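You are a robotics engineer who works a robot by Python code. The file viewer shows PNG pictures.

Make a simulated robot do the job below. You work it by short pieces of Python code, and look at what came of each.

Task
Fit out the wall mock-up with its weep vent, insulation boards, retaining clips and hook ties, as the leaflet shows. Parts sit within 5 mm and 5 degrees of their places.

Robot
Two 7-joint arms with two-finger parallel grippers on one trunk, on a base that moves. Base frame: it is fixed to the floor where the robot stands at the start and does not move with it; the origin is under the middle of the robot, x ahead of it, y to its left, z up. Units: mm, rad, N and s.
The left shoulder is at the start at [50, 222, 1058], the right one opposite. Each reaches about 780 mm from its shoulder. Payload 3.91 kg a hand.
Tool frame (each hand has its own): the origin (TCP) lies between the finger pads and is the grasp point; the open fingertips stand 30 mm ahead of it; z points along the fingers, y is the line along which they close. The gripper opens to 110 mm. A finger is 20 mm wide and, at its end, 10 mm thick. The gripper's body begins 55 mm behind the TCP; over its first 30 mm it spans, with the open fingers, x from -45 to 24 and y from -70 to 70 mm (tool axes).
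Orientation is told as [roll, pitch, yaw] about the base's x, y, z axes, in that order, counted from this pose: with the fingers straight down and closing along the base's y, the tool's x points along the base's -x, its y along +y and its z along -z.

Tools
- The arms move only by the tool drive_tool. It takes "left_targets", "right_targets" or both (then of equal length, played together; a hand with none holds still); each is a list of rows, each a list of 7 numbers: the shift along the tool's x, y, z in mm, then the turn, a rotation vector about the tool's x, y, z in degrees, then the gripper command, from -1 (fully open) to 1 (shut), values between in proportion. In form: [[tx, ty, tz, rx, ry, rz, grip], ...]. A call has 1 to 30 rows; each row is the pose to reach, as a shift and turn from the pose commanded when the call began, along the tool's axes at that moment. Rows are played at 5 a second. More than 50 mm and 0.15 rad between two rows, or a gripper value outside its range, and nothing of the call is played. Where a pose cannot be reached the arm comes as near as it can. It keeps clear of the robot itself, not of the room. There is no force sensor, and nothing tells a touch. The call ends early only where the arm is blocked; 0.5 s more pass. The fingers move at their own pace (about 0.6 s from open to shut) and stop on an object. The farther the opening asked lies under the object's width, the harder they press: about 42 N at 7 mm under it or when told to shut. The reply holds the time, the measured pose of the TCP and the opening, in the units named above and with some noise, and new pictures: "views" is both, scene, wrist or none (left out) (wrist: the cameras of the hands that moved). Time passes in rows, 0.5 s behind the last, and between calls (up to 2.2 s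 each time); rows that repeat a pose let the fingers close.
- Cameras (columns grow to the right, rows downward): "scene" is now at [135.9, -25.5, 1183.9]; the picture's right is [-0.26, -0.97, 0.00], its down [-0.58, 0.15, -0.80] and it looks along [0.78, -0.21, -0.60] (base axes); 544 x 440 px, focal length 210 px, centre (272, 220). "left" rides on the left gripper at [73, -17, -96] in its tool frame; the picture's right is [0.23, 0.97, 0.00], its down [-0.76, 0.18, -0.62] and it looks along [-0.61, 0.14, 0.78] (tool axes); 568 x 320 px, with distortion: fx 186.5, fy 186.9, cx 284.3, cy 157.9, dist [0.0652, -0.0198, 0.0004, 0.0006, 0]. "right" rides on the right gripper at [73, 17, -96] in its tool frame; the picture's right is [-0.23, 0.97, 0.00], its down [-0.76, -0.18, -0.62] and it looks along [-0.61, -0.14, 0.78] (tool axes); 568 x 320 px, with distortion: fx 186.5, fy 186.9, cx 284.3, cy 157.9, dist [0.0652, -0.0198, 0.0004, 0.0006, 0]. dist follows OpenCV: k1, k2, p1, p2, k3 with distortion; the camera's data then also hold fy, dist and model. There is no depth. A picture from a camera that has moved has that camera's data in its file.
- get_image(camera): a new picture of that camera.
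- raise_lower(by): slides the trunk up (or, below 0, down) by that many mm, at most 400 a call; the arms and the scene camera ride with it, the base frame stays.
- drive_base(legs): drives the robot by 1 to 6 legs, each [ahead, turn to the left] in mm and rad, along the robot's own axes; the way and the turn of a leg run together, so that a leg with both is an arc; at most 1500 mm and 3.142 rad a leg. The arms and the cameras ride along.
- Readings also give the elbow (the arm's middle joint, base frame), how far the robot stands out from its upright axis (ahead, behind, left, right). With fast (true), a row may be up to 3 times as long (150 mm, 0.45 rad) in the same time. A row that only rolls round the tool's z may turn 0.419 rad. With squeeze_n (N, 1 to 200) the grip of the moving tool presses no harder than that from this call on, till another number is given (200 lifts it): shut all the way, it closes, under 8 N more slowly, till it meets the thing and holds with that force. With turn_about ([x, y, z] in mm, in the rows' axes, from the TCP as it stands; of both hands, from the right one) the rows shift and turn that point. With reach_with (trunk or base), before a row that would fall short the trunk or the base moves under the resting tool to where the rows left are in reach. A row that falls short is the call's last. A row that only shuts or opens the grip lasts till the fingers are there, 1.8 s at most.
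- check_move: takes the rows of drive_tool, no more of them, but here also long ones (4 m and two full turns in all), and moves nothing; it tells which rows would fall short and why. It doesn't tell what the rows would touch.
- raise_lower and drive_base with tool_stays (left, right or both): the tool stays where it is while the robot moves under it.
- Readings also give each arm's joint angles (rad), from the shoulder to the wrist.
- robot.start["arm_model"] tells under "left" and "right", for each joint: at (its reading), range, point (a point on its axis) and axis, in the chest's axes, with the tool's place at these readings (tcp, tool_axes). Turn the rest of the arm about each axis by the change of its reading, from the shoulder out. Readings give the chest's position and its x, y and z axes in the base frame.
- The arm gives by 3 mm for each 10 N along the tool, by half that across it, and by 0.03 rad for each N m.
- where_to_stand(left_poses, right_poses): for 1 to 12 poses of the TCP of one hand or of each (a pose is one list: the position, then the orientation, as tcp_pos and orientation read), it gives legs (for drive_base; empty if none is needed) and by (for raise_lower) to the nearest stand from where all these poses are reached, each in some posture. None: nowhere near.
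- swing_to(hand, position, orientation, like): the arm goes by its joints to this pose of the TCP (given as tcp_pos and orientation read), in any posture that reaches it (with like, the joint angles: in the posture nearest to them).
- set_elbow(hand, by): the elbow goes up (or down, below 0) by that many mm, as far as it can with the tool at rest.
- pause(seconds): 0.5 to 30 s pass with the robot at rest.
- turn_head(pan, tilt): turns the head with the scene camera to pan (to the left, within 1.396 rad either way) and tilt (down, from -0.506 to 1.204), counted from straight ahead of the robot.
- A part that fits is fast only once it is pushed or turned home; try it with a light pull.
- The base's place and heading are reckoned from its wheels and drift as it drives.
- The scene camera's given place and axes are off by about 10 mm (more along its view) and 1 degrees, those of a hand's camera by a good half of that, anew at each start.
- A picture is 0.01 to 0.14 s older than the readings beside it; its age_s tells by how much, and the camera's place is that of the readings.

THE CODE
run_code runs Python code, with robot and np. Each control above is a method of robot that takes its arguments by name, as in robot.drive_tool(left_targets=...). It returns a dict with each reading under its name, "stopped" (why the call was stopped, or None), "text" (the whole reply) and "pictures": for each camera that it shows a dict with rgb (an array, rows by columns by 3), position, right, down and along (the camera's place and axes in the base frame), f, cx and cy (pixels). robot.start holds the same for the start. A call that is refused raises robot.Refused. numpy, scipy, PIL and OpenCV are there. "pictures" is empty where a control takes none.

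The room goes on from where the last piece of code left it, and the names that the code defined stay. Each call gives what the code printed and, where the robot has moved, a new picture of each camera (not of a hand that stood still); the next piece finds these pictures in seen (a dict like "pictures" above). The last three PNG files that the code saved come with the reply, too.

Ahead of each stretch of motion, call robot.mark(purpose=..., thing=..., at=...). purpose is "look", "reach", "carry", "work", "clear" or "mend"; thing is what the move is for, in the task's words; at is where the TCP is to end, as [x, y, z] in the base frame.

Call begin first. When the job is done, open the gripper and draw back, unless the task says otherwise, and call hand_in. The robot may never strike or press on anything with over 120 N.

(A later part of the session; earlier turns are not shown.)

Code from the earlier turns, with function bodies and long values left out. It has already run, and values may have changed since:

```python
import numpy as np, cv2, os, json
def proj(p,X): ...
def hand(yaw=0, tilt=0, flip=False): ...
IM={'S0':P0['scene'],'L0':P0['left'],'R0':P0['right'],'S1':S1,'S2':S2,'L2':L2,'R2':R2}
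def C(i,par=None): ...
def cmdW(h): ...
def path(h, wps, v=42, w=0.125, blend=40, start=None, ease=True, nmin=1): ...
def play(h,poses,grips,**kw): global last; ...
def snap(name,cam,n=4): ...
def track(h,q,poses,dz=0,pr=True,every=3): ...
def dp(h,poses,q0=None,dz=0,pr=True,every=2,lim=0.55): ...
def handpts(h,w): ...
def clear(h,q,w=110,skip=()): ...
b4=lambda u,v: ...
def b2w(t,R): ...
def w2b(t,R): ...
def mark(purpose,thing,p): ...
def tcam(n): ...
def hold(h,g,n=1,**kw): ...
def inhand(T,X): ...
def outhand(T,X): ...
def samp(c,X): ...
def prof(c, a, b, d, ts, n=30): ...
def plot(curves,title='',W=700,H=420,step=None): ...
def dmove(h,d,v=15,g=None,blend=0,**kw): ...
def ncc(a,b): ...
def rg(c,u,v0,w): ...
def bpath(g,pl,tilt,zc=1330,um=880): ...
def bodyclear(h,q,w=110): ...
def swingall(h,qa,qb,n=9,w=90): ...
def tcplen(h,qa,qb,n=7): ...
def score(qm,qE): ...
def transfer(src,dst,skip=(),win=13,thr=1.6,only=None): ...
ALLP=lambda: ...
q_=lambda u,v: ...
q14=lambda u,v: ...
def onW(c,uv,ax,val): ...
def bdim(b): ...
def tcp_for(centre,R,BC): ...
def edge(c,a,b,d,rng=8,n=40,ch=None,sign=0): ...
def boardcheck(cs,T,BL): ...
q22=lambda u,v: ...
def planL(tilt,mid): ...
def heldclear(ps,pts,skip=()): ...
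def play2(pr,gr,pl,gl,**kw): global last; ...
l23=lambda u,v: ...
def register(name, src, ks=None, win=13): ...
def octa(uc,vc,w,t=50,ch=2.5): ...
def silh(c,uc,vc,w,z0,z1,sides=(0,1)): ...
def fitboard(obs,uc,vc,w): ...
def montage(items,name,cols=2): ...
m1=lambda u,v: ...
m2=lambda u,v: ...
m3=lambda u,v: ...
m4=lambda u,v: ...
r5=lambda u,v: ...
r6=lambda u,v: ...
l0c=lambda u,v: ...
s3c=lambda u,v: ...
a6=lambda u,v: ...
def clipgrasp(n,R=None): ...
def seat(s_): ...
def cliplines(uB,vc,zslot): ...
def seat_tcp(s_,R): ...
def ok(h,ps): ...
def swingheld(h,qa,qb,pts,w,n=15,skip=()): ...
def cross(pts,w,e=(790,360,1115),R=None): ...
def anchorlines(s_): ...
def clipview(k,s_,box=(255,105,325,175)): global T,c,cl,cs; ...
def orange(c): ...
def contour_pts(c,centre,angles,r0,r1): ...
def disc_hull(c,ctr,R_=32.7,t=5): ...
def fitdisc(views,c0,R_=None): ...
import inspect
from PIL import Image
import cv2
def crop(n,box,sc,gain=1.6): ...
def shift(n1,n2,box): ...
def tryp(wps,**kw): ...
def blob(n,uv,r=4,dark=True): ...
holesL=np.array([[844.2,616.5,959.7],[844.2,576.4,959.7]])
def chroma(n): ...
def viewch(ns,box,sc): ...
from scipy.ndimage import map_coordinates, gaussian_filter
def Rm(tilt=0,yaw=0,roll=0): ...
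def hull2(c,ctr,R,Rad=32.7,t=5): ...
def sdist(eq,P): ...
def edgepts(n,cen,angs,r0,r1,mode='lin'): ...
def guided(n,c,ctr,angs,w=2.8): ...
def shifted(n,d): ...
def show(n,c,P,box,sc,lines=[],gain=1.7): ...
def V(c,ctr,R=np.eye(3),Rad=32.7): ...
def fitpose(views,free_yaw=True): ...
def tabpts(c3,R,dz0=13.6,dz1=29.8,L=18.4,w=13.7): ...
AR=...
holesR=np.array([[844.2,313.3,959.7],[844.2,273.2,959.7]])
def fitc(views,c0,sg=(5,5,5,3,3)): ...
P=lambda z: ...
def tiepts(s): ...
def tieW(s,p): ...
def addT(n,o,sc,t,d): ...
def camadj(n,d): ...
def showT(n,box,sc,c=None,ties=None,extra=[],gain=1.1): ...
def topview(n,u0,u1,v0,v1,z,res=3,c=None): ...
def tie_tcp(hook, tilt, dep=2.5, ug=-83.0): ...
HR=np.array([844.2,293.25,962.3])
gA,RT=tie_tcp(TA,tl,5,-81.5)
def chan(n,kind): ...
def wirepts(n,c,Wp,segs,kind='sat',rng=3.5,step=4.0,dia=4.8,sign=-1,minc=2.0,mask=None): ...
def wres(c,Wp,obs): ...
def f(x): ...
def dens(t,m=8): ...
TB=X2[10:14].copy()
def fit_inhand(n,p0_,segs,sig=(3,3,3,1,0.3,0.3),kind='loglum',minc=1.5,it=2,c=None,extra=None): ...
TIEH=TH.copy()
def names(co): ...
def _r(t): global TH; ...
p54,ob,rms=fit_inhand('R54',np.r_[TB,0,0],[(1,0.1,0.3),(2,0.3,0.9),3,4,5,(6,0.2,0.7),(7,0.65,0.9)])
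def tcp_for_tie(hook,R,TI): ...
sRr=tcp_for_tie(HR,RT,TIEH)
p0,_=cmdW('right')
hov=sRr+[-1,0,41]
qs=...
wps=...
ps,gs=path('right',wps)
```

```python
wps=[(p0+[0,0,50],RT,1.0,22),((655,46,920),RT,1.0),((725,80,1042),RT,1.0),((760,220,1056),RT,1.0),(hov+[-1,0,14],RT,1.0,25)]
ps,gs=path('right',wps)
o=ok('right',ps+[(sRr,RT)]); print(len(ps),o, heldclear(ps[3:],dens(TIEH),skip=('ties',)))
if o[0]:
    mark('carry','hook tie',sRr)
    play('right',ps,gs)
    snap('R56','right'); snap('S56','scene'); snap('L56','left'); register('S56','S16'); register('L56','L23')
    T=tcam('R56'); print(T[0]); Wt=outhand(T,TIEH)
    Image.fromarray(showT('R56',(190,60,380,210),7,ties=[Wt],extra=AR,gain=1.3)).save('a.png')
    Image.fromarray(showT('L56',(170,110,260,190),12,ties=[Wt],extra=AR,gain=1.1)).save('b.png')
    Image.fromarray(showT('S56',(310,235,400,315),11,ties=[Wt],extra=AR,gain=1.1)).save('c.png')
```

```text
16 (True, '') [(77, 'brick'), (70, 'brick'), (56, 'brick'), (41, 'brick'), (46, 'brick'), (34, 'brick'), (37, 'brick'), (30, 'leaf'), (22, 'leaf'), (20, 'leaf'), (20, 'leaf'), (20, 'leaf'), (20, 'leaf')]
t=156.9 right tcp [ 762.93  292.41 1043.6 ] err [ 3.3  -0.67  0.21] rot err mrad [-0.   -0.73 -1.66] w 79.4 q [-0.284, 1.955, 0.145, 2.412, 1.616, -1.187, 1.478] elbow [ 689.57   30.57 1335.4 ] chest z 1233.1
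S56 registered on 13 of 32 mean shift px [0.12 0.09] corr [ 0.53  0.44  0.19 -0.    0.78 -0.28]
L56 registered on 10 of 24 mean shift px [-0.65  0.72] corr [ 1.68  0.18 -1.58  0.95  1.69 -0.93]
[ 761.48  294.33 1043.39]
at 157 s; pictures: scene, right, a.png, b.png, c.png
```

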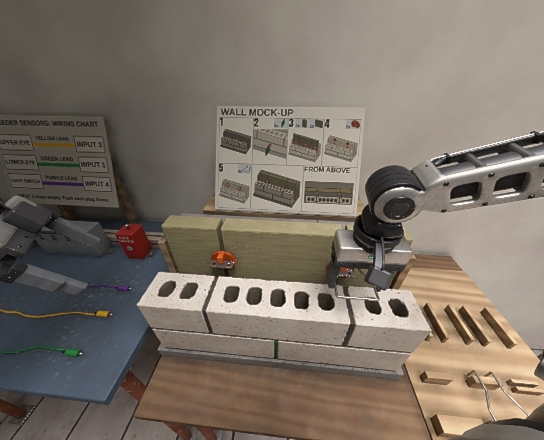

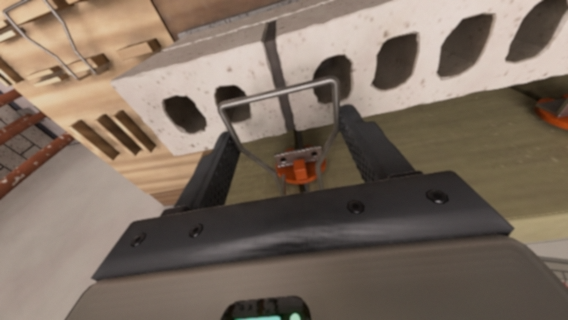

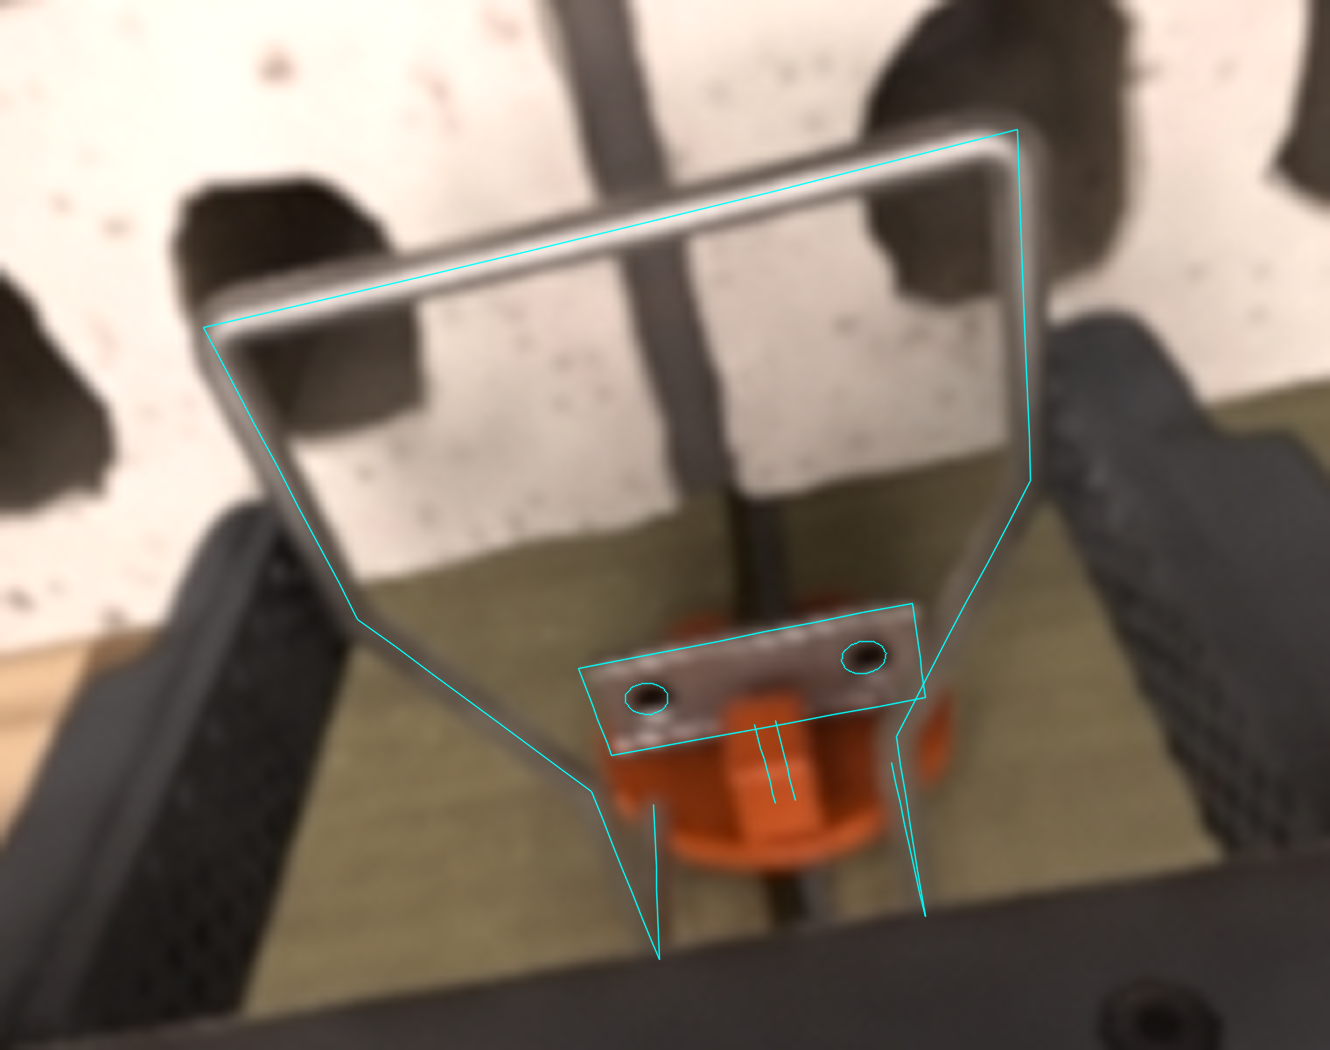

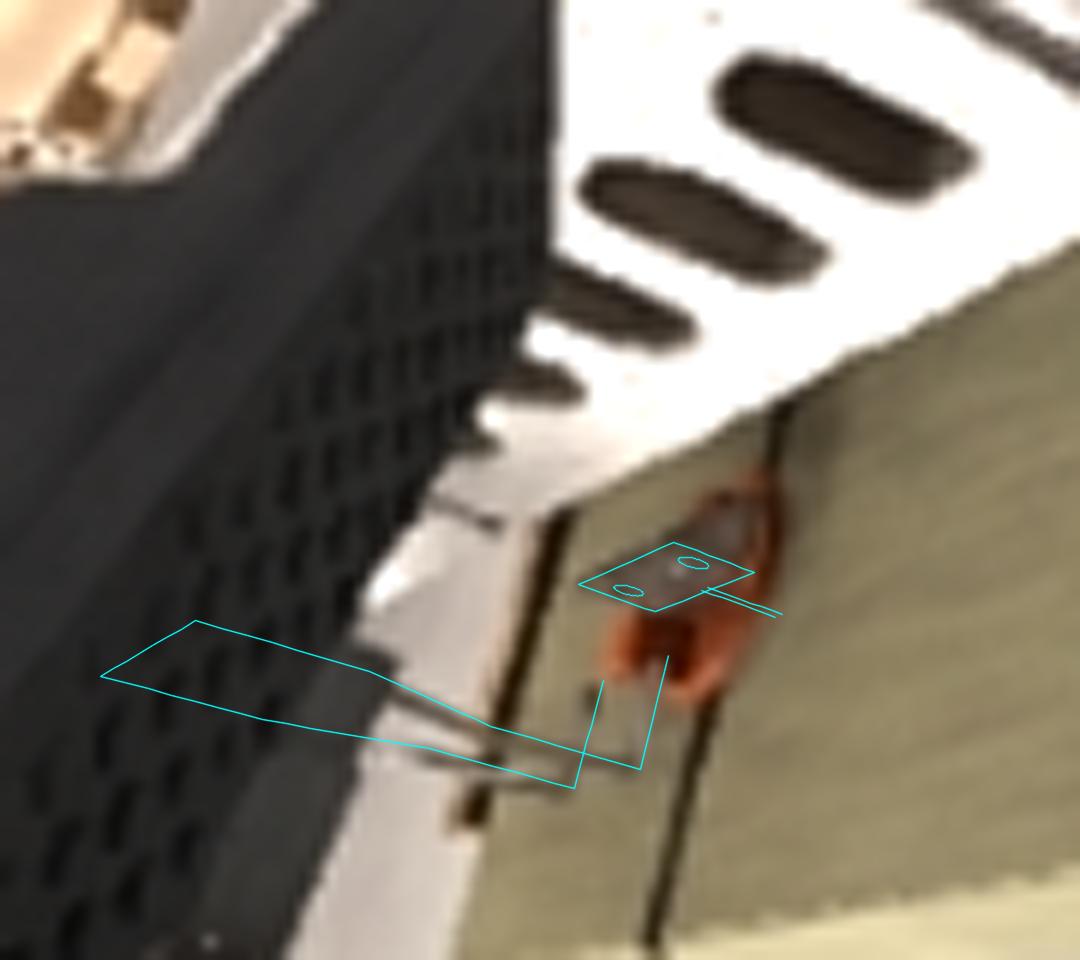

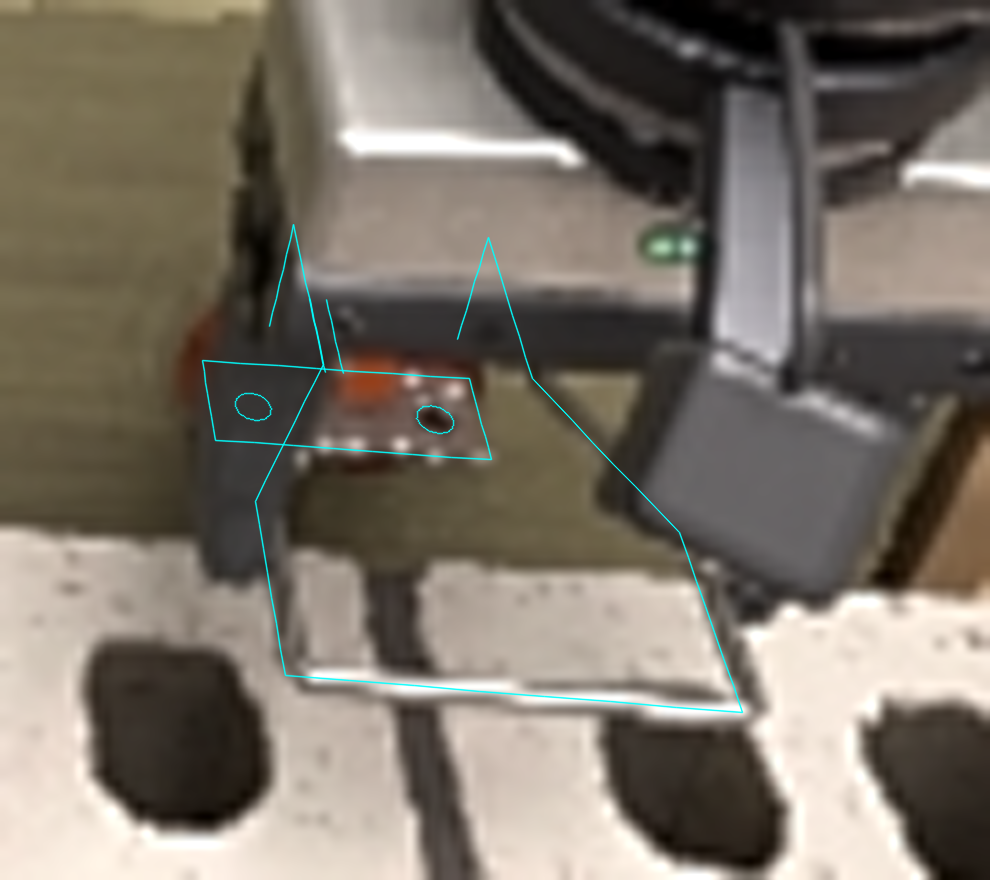

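```python
def hole_fit(n,c,ctr3,r=4.2):
    # sub-pixel centre of a dark hole: dark blob centroid on a 5x upsampled patch
    g=np.log(IM[n]['rgb'].astype(float).mean(2)+8); p=proj(c,ctr3[None])[0]
    for _ in range(3):
        a=np.linspace(0,2*np.pi,16,endpoint=False); ring=proj(c,ctr3+np.c_[np.cos(a),np.sin(a),0*a]*(r+1.0)); ring+=p-ring.mean(0)
        R_=np.abs(ring-p).max()+1; xs=np.arange(-R_,R_,0.2); xx,yy=np.meshgrid(xs,xs)
        v=map_coordinates(g,[p[1]+yy,p[0]+xx],order=3); inside=np.array([cv2.pointPolygonTest(ring.astype(np.float32),(float(x),float(y)),False)>=0 for x,y in zip((p[0]+xx).ravel(),(p[1]+yy).ravel())]).reshape(xx.shape)
        bg=np.median(map_coordinates(g,[ring[:,1],ring[:,0]],order=3)); w=np.clip(bg-0.35*(bg-v[inside].min())-v,0,None)*inside
        p=p+[(w*xx).sum()/w.sum(),(w*yy).sum()/w.sum()]
    return p
for n,hs in [('R45',holesL),('R49',holesR),('R52',holesR),('R56',holesR)]:
    c=C(n); pr=proj(c,hs); ob=np.array([hole_fit(n,c,h) for h in hs]); print(n,(ob-pr).round(2).tolist(),'sep ratio',(np.linalg.norm(ob[0]-ob[1])/np.linalg.norm(pr[0]-pr[1])).round(4),'dist',np.linalg.norm(hs[0]-c['position']).round())
print(Wt.round(1))
Image.fromarray(np.hstack([crop('R56',(265,140,335,200),12,1.7),crop('L56',(195,140,245,190),14,1.2)[:700].repeat(1,0).copy() if False else cv2.resize(crop('L56',(195,140,245,190),14,1.2),(720,720))])).save('a.png')
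```

```text
R45 [[1.5, 0.84], [1.93, 0.92]] sep ratio 0.9908 dist 182.0
R49 [[-0.0, -0.04], [0.31, 0.18]] sep ratio 0.9942 dist 190.0
R52 [[-0.06, 0.67], [0.03, 1.02]] sep ratio 0.9999 dist 184.0
R56 [[0.73, -0.22], [0.76, -0.38]] sep ratio 0.9982 dist 238.0
[[ 843.6  274.2  986.5]
 [ 844.   274.3 1017.4]
 [ 805.   274.5 1017.9]
 [ 769.5  256.6 1018.4]
 [ 732.3  256.7 1018.8]
 [ 732.6  332.8 1018.5]
 [ 769.8  332.7 1018.1]
 [ 805.1  314.5 1017.7]
 [ 844.1  314.3 1017.3]
 [ 843.8  314.2  986.4]]
at 157 s; pictures: a.png
```

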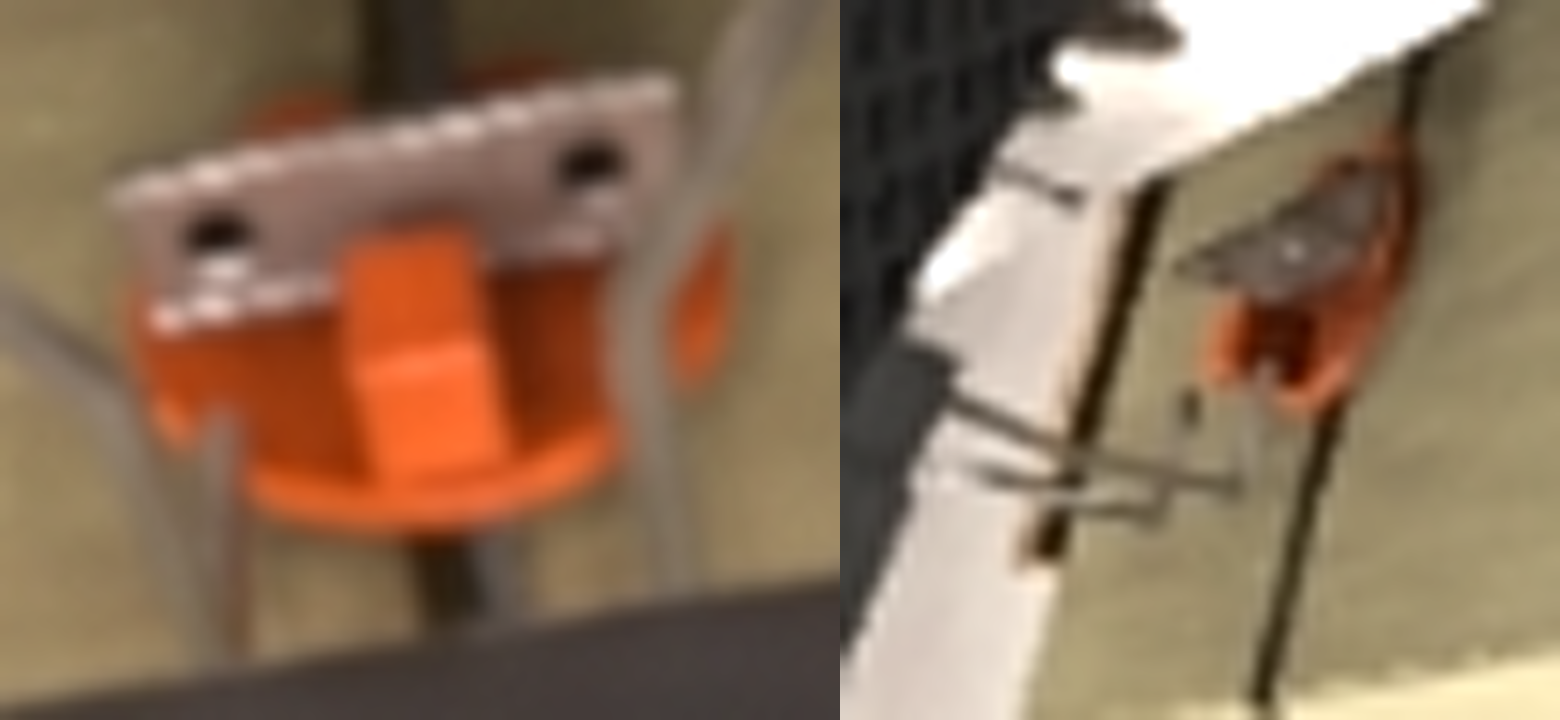

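```python
p0,_=cmdW('right')
mark('carry','hook tie',sRr)
dmove('right',[0.4,0,-22],v=9)
snap('R57','right'); snap('S57','scene'); snap('L57','left'); register('S57','S16'); register('L57','L23')
T=tcam('R57'); print(T[0]); Wt=outhand(T,TIEH); print(Wt[[0,9]])
c=C('R57'); pr=proj(c,holesR); ob=np.array([hole_fit('R57',c,h) for h in holesR]); print((ob-pr).round(2))
Image.fromarray(np.vstack([showT('R57',(265,145,335,200),14,ties=[Wt],extra=AR,gain=1.7),crop('R57',(265,145,335,200),14,1.7)])).save('a.png')
Image.fromarray(np.vstack([showT('L57',(195,140,245,180),16,ties=[Wt],extra=AR,gain=1.2),crop('L57',(195,140,245,180),16,1.2)])).save('b.png')
Image.fromarray(showT('S57',(320,255,390,315),13,ties=[Wt],extra=AR,gain=1.1)).save('c.png')
```

```text
t=158.2 right tcp [ 759.98  293.53 1019.5 ] err [-0.05  0.45 -1.89] rot err mrad [-0.    1.27  0.34] w 79.4 q [-0.386, 1.962, 0.145, 2.412, 1.532, -1.124, 1.518] elbow [ 698.95   35.57 1332.8 ] chest z 1233.1
S57 registered on 13 of 32 mean shift px [0.09 0.06] corr [ 0.22  0.36  0.05  0.06  0.27 -0.37]
L57 registered on 10 of 24 mean shift px [-0.63  0.63] corr [ 1.69  0.22 -1.5   0.67  1.76 -0.86]
[ 759.12  293.31 1019.89]
[[841.32 273.15 963.16]
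 [841.4  313.19 962.87]]
[[-2.65 -0.07]
 [ 0.07 -1.38]]
at 158 s; pictures: scene, right, a.png, b.png, c.png
```

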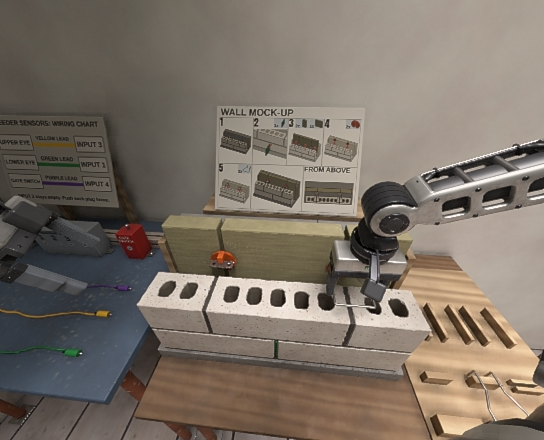

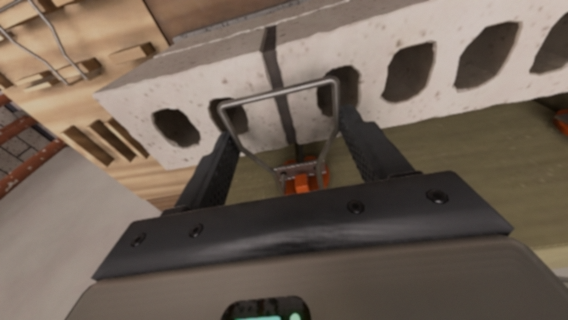

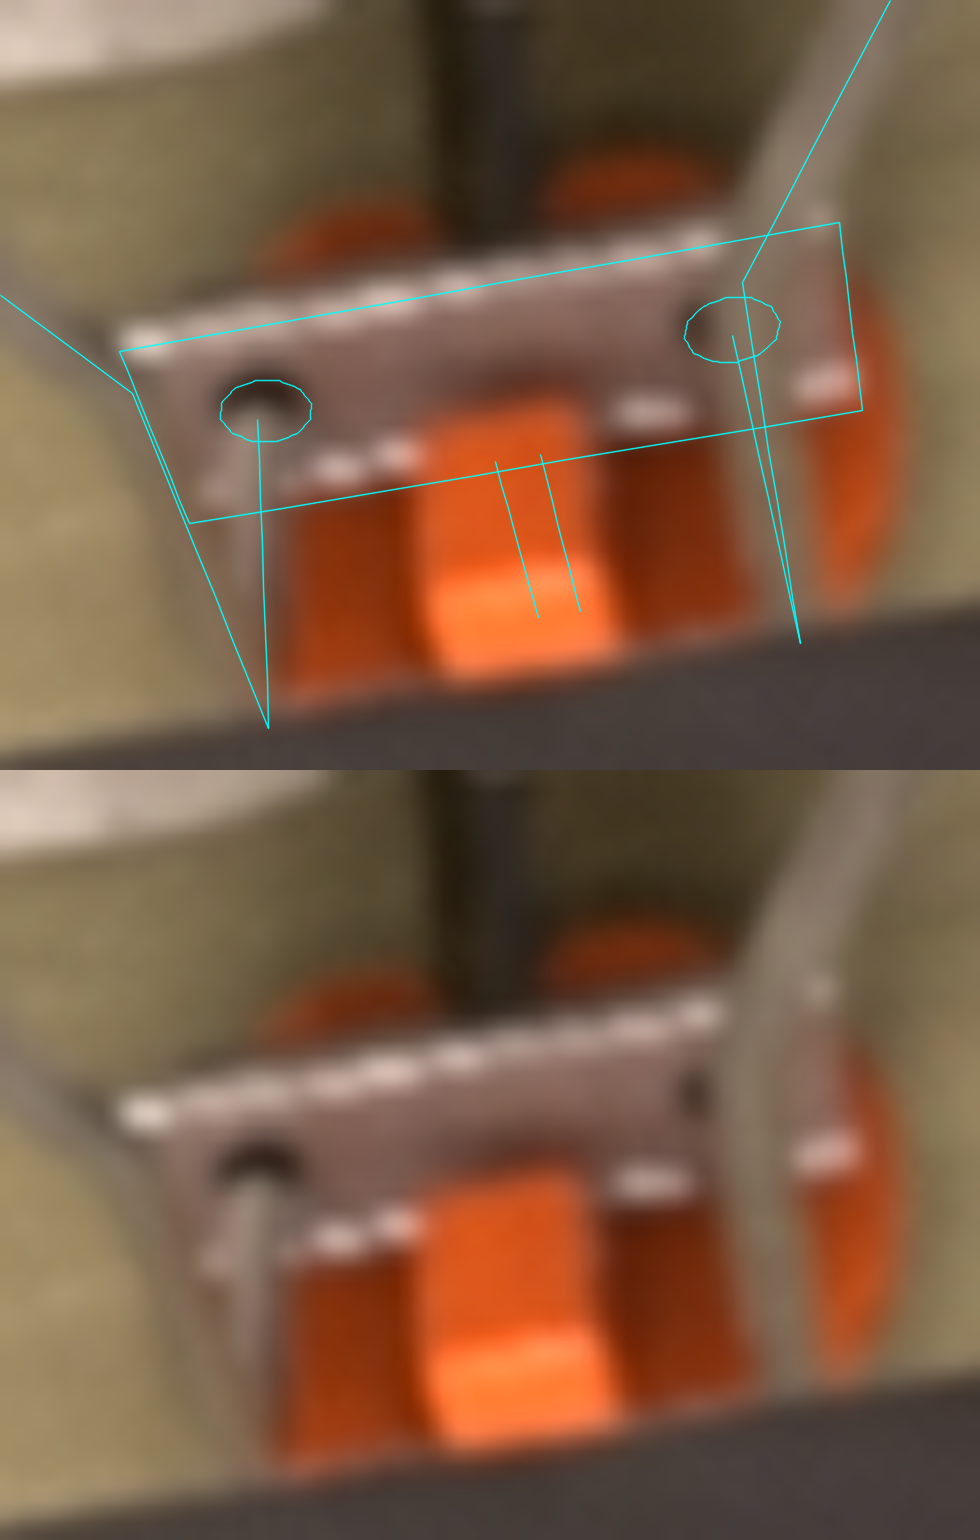

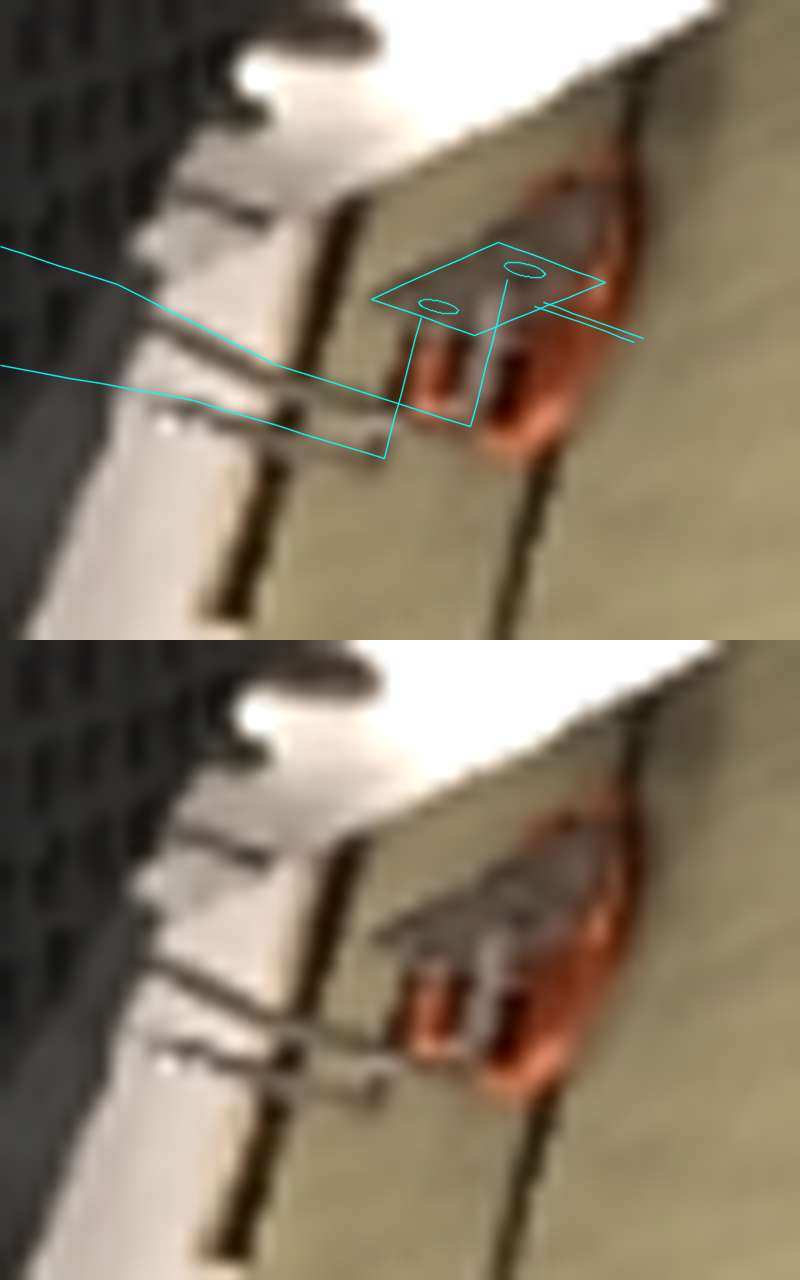

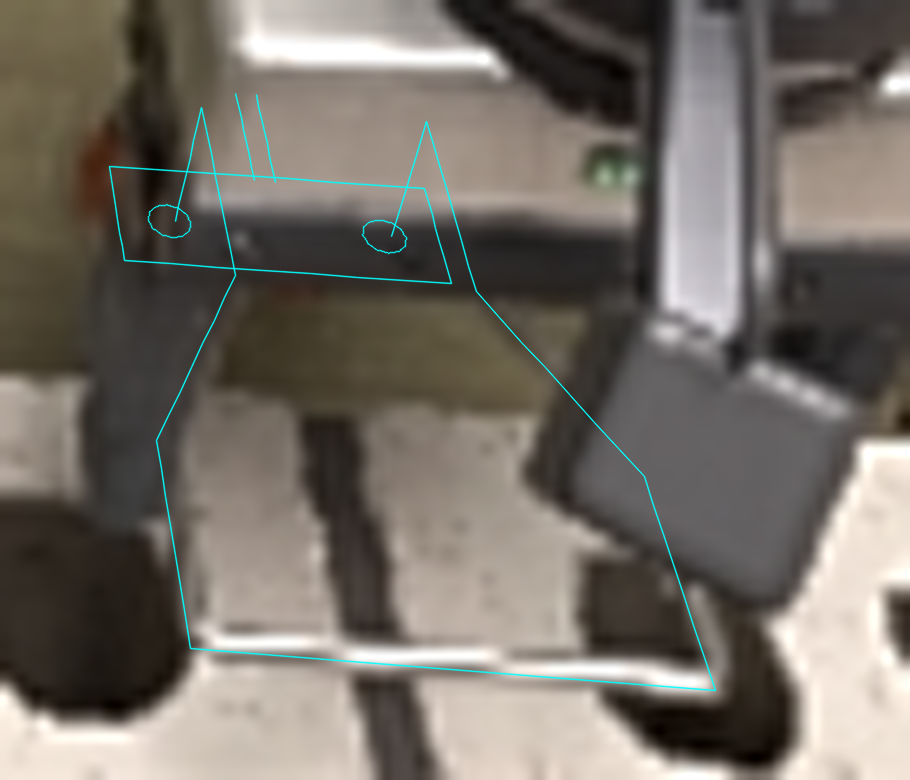

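```python
from scipy import ndimage as ndi
def cores(n,c=None,u0=725,u1=795,v0=150,v1=740,res=4,minA=700):
    im,_=topview(n,u0,u1,v0,v1,959.9,res,c); g=im.astype(float).mean(2)
    c_=c or C(n); us=np.arange(u1,u0,-1/res); vs=np.arange(v1,v0,-1/res)
    U,Vv=np.meshgrid(us,vs,indexing='ij'); Xs=np.c_[U.ravel(),Vv.ravel(),np.full(U.size,959.9)]
    vv=Xs-c_['position']; okm=((vv@c_['along'])/np.linalg.norm(vv,axis=1)>0.5).reshape(U.shape)
    g=np.where(okm,g,0)
    loc=ndi.maximum_filter(gaussian_filter(g,4),size=(res*50,res*50)); m=g<0.66*loc
    lab,k=ndi.label(m); out=[]
    for i in range(1,k+1):
        mm=ndi.binary_fill_holes(lab==i); A_=mm.sum()/res**2
        ii,jj=np.nonzero(mm)
        if minA<A_<1600 and ii.min()>0 and jj.min()>0 and ii.max()<g.shape[0]-1 and jj.max()<g.shape[1]-1: out.append((us[ii].mean(),vs[jj].mean(),A_))
    return np.array(sorted(out,key=lambda t:t[1])),im
ims=[]
for n in ['S53','S54','S16','R3','L53','R56','R57']:
    o,im=cores(n); print(n,o.round(1).tolist()); ims.append(cv2.resize(im,None,fx=0.6,fy=0.6))
Image.fromarray(np.vstack(ims)).save('a.png')
```

```text
S53 [[758.7, 189.9, 1236.4], [759.1, 241.8, 1085.3], [759.7, 340.0, 1290.7], [758.4, 392.6, 1281.2], [759.2, 444.1, 1331.8], [759.4, 496.6, 1365.8], [759.4, 548.4, 1288.7], [758.9, 646.9, 1349.1], [759.1, 698.8, 1291.1]]
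S54 [[758.8, 190.0, 1247.2], [759.0, 242.0, 1077.8], [759.8, 340.1, 1292.9], [758.3, 392.6, 1281.4], [759.2, 444.2, 1325.0], [759.6, 496.7, 1361.2], [759.6, 548.5, 1287.8], [759.0, 646.7, 1338.0], [759.3, 698.8, 1293.4]]
S16 [[758.6, 190.6, 1238.5], [759.1, 242.4, 1092.7], [759.8, 340.5, 1291.2], [758.4, 393.0, 1275.2], [759.4, 444.5, 1325.8], [759.6, 496.9, 1361.8], [759.7, 548.8, 1288.2], [759.2, 647.2, 1340.9], [759.4, 699.2, 1304.8]]
R3 [[758.5, 190.0, 1216.8], [758.7, 242.4, 1045.8], [759.6, 340.6, 1246.2], [758.0, 393.3, 1246.9], [759.1, 444.6, 1252.6]]
L53 [[759.4, 492.7, 1412.1], [759.3, 544.7, 1339.4], [758.6, 644.3, 1386.8], [758.8, 696.5, 1364.8]]
R56 [[758.7, 192.2, 1279.0], [759.0, 394.6, 1304.9], [760.0, 446.2, 1308.0]]
R57 [[757.6, 191.2, 1275.7], [757.4, 392.7, 1279.4], [758.3, 443.8, 1278.8]]
at 158 s; pictures: a.png
```

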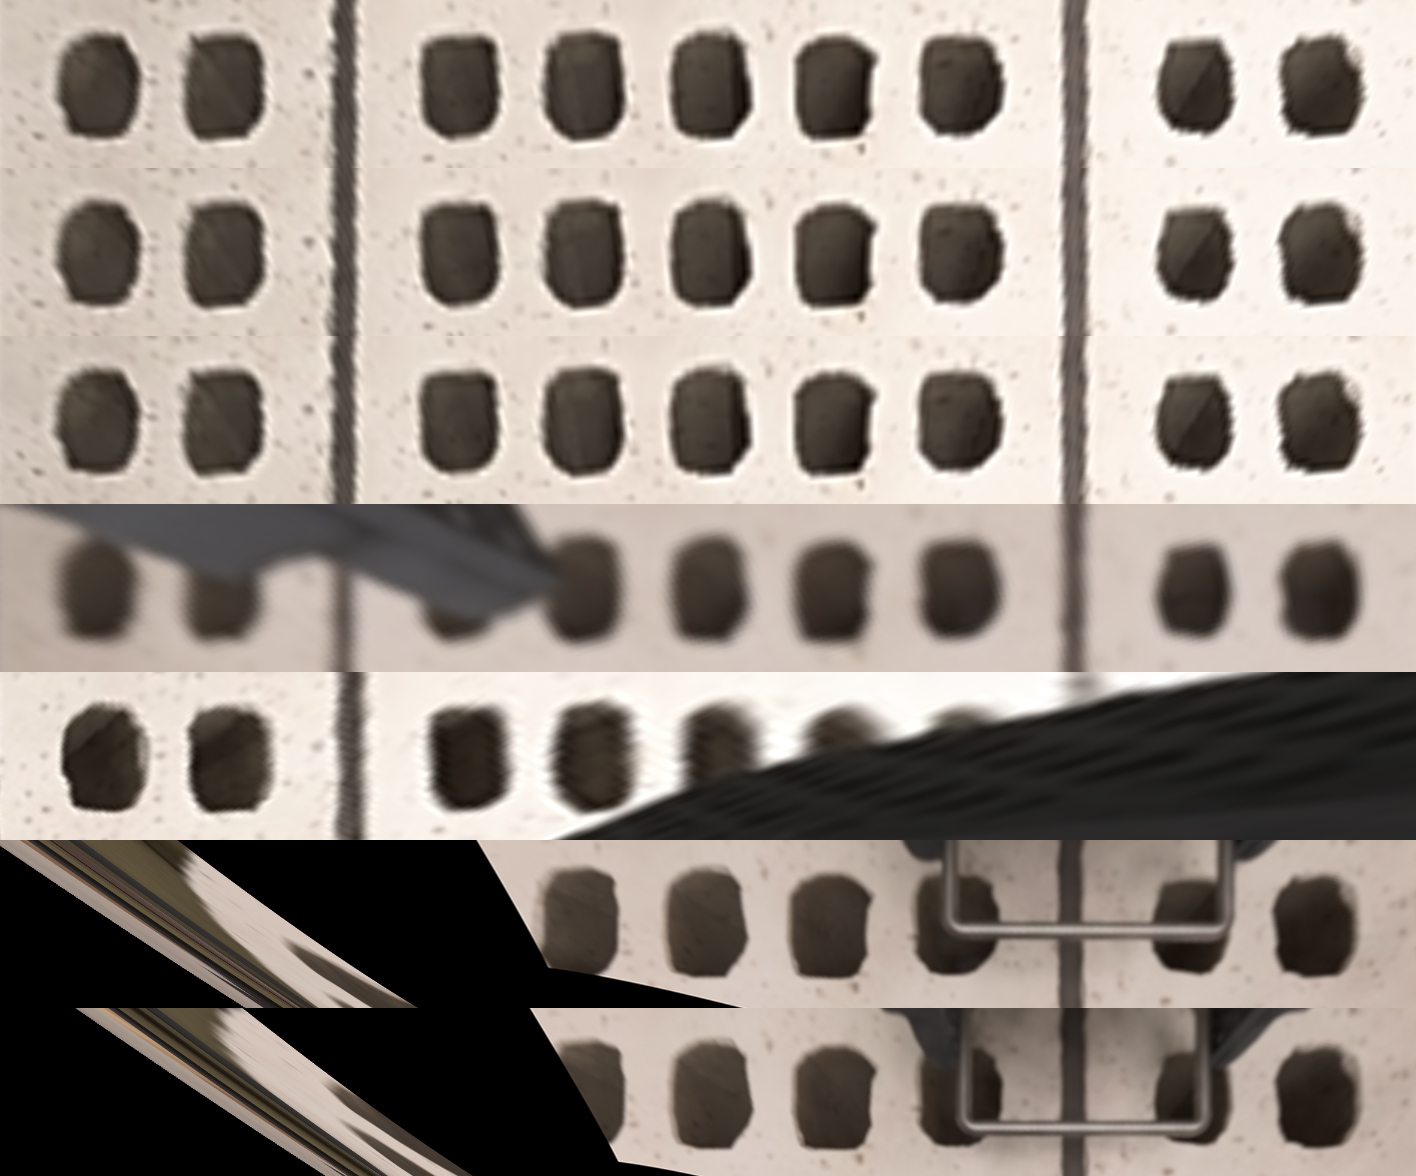

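```python
mark('carry','hook tie',sRr)
dmove('right',[2.5,-0.4,-2],v=5)
def tielook(k,A_,lbox,rbox=(265,145,335,200)):
    snap('R%d'%k,'right'); snap('L%d'%k,'left'); snap('S%d'%k,'scene'); register('L%d'%k,'L23'); register('S%d'%k,'S16')
    T=tcam('R%d'%k); Wt=outhand(T,TIEH); print(T[0],Wt[[0,9]].round(1).tolist(),'cores',cores('R%d'%k)[0][:,:2].round(1).tolist())
    Image.fromarray(np.vstack([showT('R%d'%k,rbox,14,ties=[Wt],extra=A_,gain=1.7),crop('R%d'%k,rbox,14,1.7)])).save('a.png')
    Image.fromarray(np.vstack([showT('L%d'%k,lbox,16,ties=[Wt],extra=A_,gain=1.2),crop('L%d'%k,lbox,16,1.2)])).save('b.png')
    return T,Wt
T,Wt=tielook(58,AR,(195,140,245,180))
print(shift('R57','R58',(288,158,312,172)))
```

```text
t=158.8 right tcp [ 762.18  293.77 1019.4 ] err [-0.35  1.09  0.01] rot err mrad [-0.    1.27  0.34] w 79.4 q [-0.398, 1.965, 0.152, 2.402, 1.532, -1.117, 1.513] elbow [ 701.01   37.21 1334.9 ] chest z 1233.1
L58 registered on 10 of 24 mean shift px [-0.65  0.62] corr [ 1.61  0.21 -1.37  1.1   1.33 -1.03]
S58 registered on 13 of 32 mean shift px [0.1  0.08] corr [ 0.39  0.48  0.03  0.    0.49 -0.5 ]
[ 764.08  293.5  1019.96] [[846.3, 273.3, 963.2], [846.4, 313.4, 962.9]] cores [[760.2, 189.9], [760.1, 393.3], [761.0, 445.0]]
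[-1.3  -0.94]
at 159 s; pictures: scene, right, a.png, b.png
```

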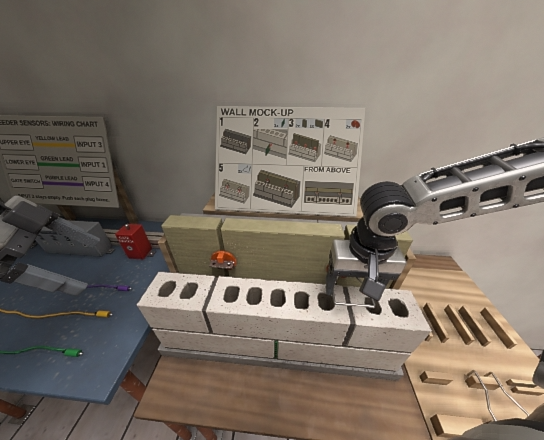

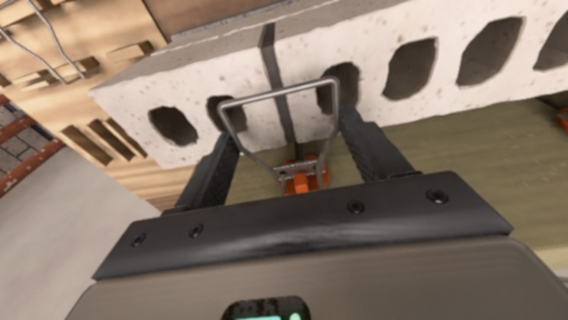

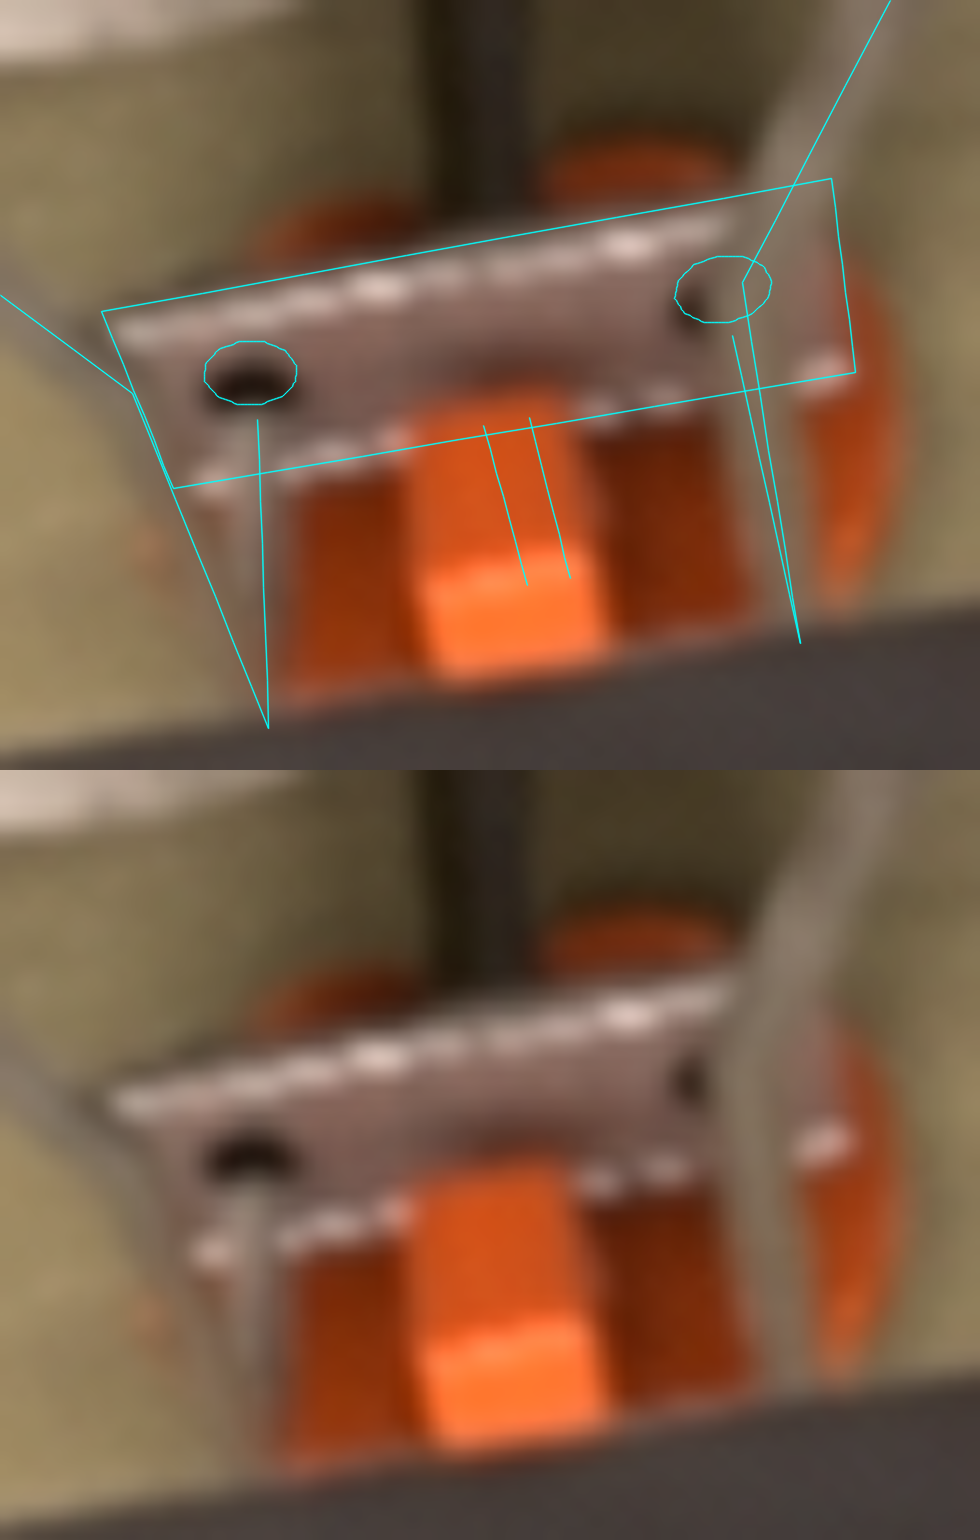

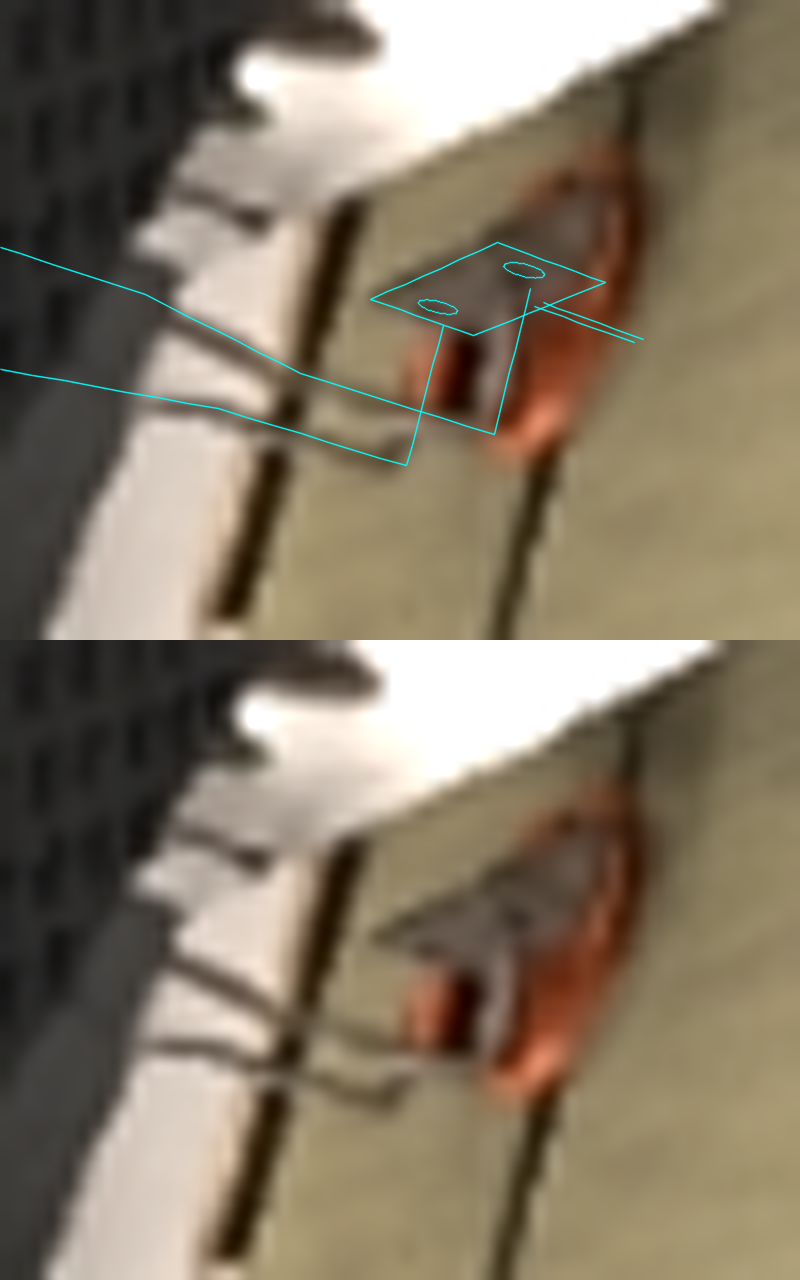

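```python
mark('carry','hook tie',sRr)
dmove('right',[-0.3,-0.4,-7],v=4)
T,Wt=tielook(59,AR,(195,140,245,180))
print('tie in hand shift',shift('R58','R59',(235,85,320,108)), shift('R58','R59',(250,148,275,175)))
```

```text
t=159.8 right tcp [ 763.23  293.3  1011.  ] err [ 1.    1.03 -1.39] rot err mrad [-0.    1.27  0.34] w 79.4 q [-0.426, 1.963, 0.147, 2.398, 1.503, -1.1, 1.524] elbow [ 702.37   35.9  1332.  ] chest z 1233.1
L59 registered on 10 of 24 mean shift px [-0.68  0.68] corr [ 1.62  0.12 -1.51  1.11  1.58 -0.58]
S59 registered on 13 of 32 mean shift px [0.09 0.09] corr [ 0.49  0.38  0.23 -0.08  0.72 -0.19]
[ 764.04  292.55 1011.24] [[846.2, 272.4, 954.5], [846.3, 312.5, 954.2]] cores [[759.8, 191.0], [759.5, 393.1], [760.4, 444.4]]
tie in hand shift [ 1.15 -0.32] [4.48 3.35]
at 160 s; pictures: scene, right, a.png, b.png
```

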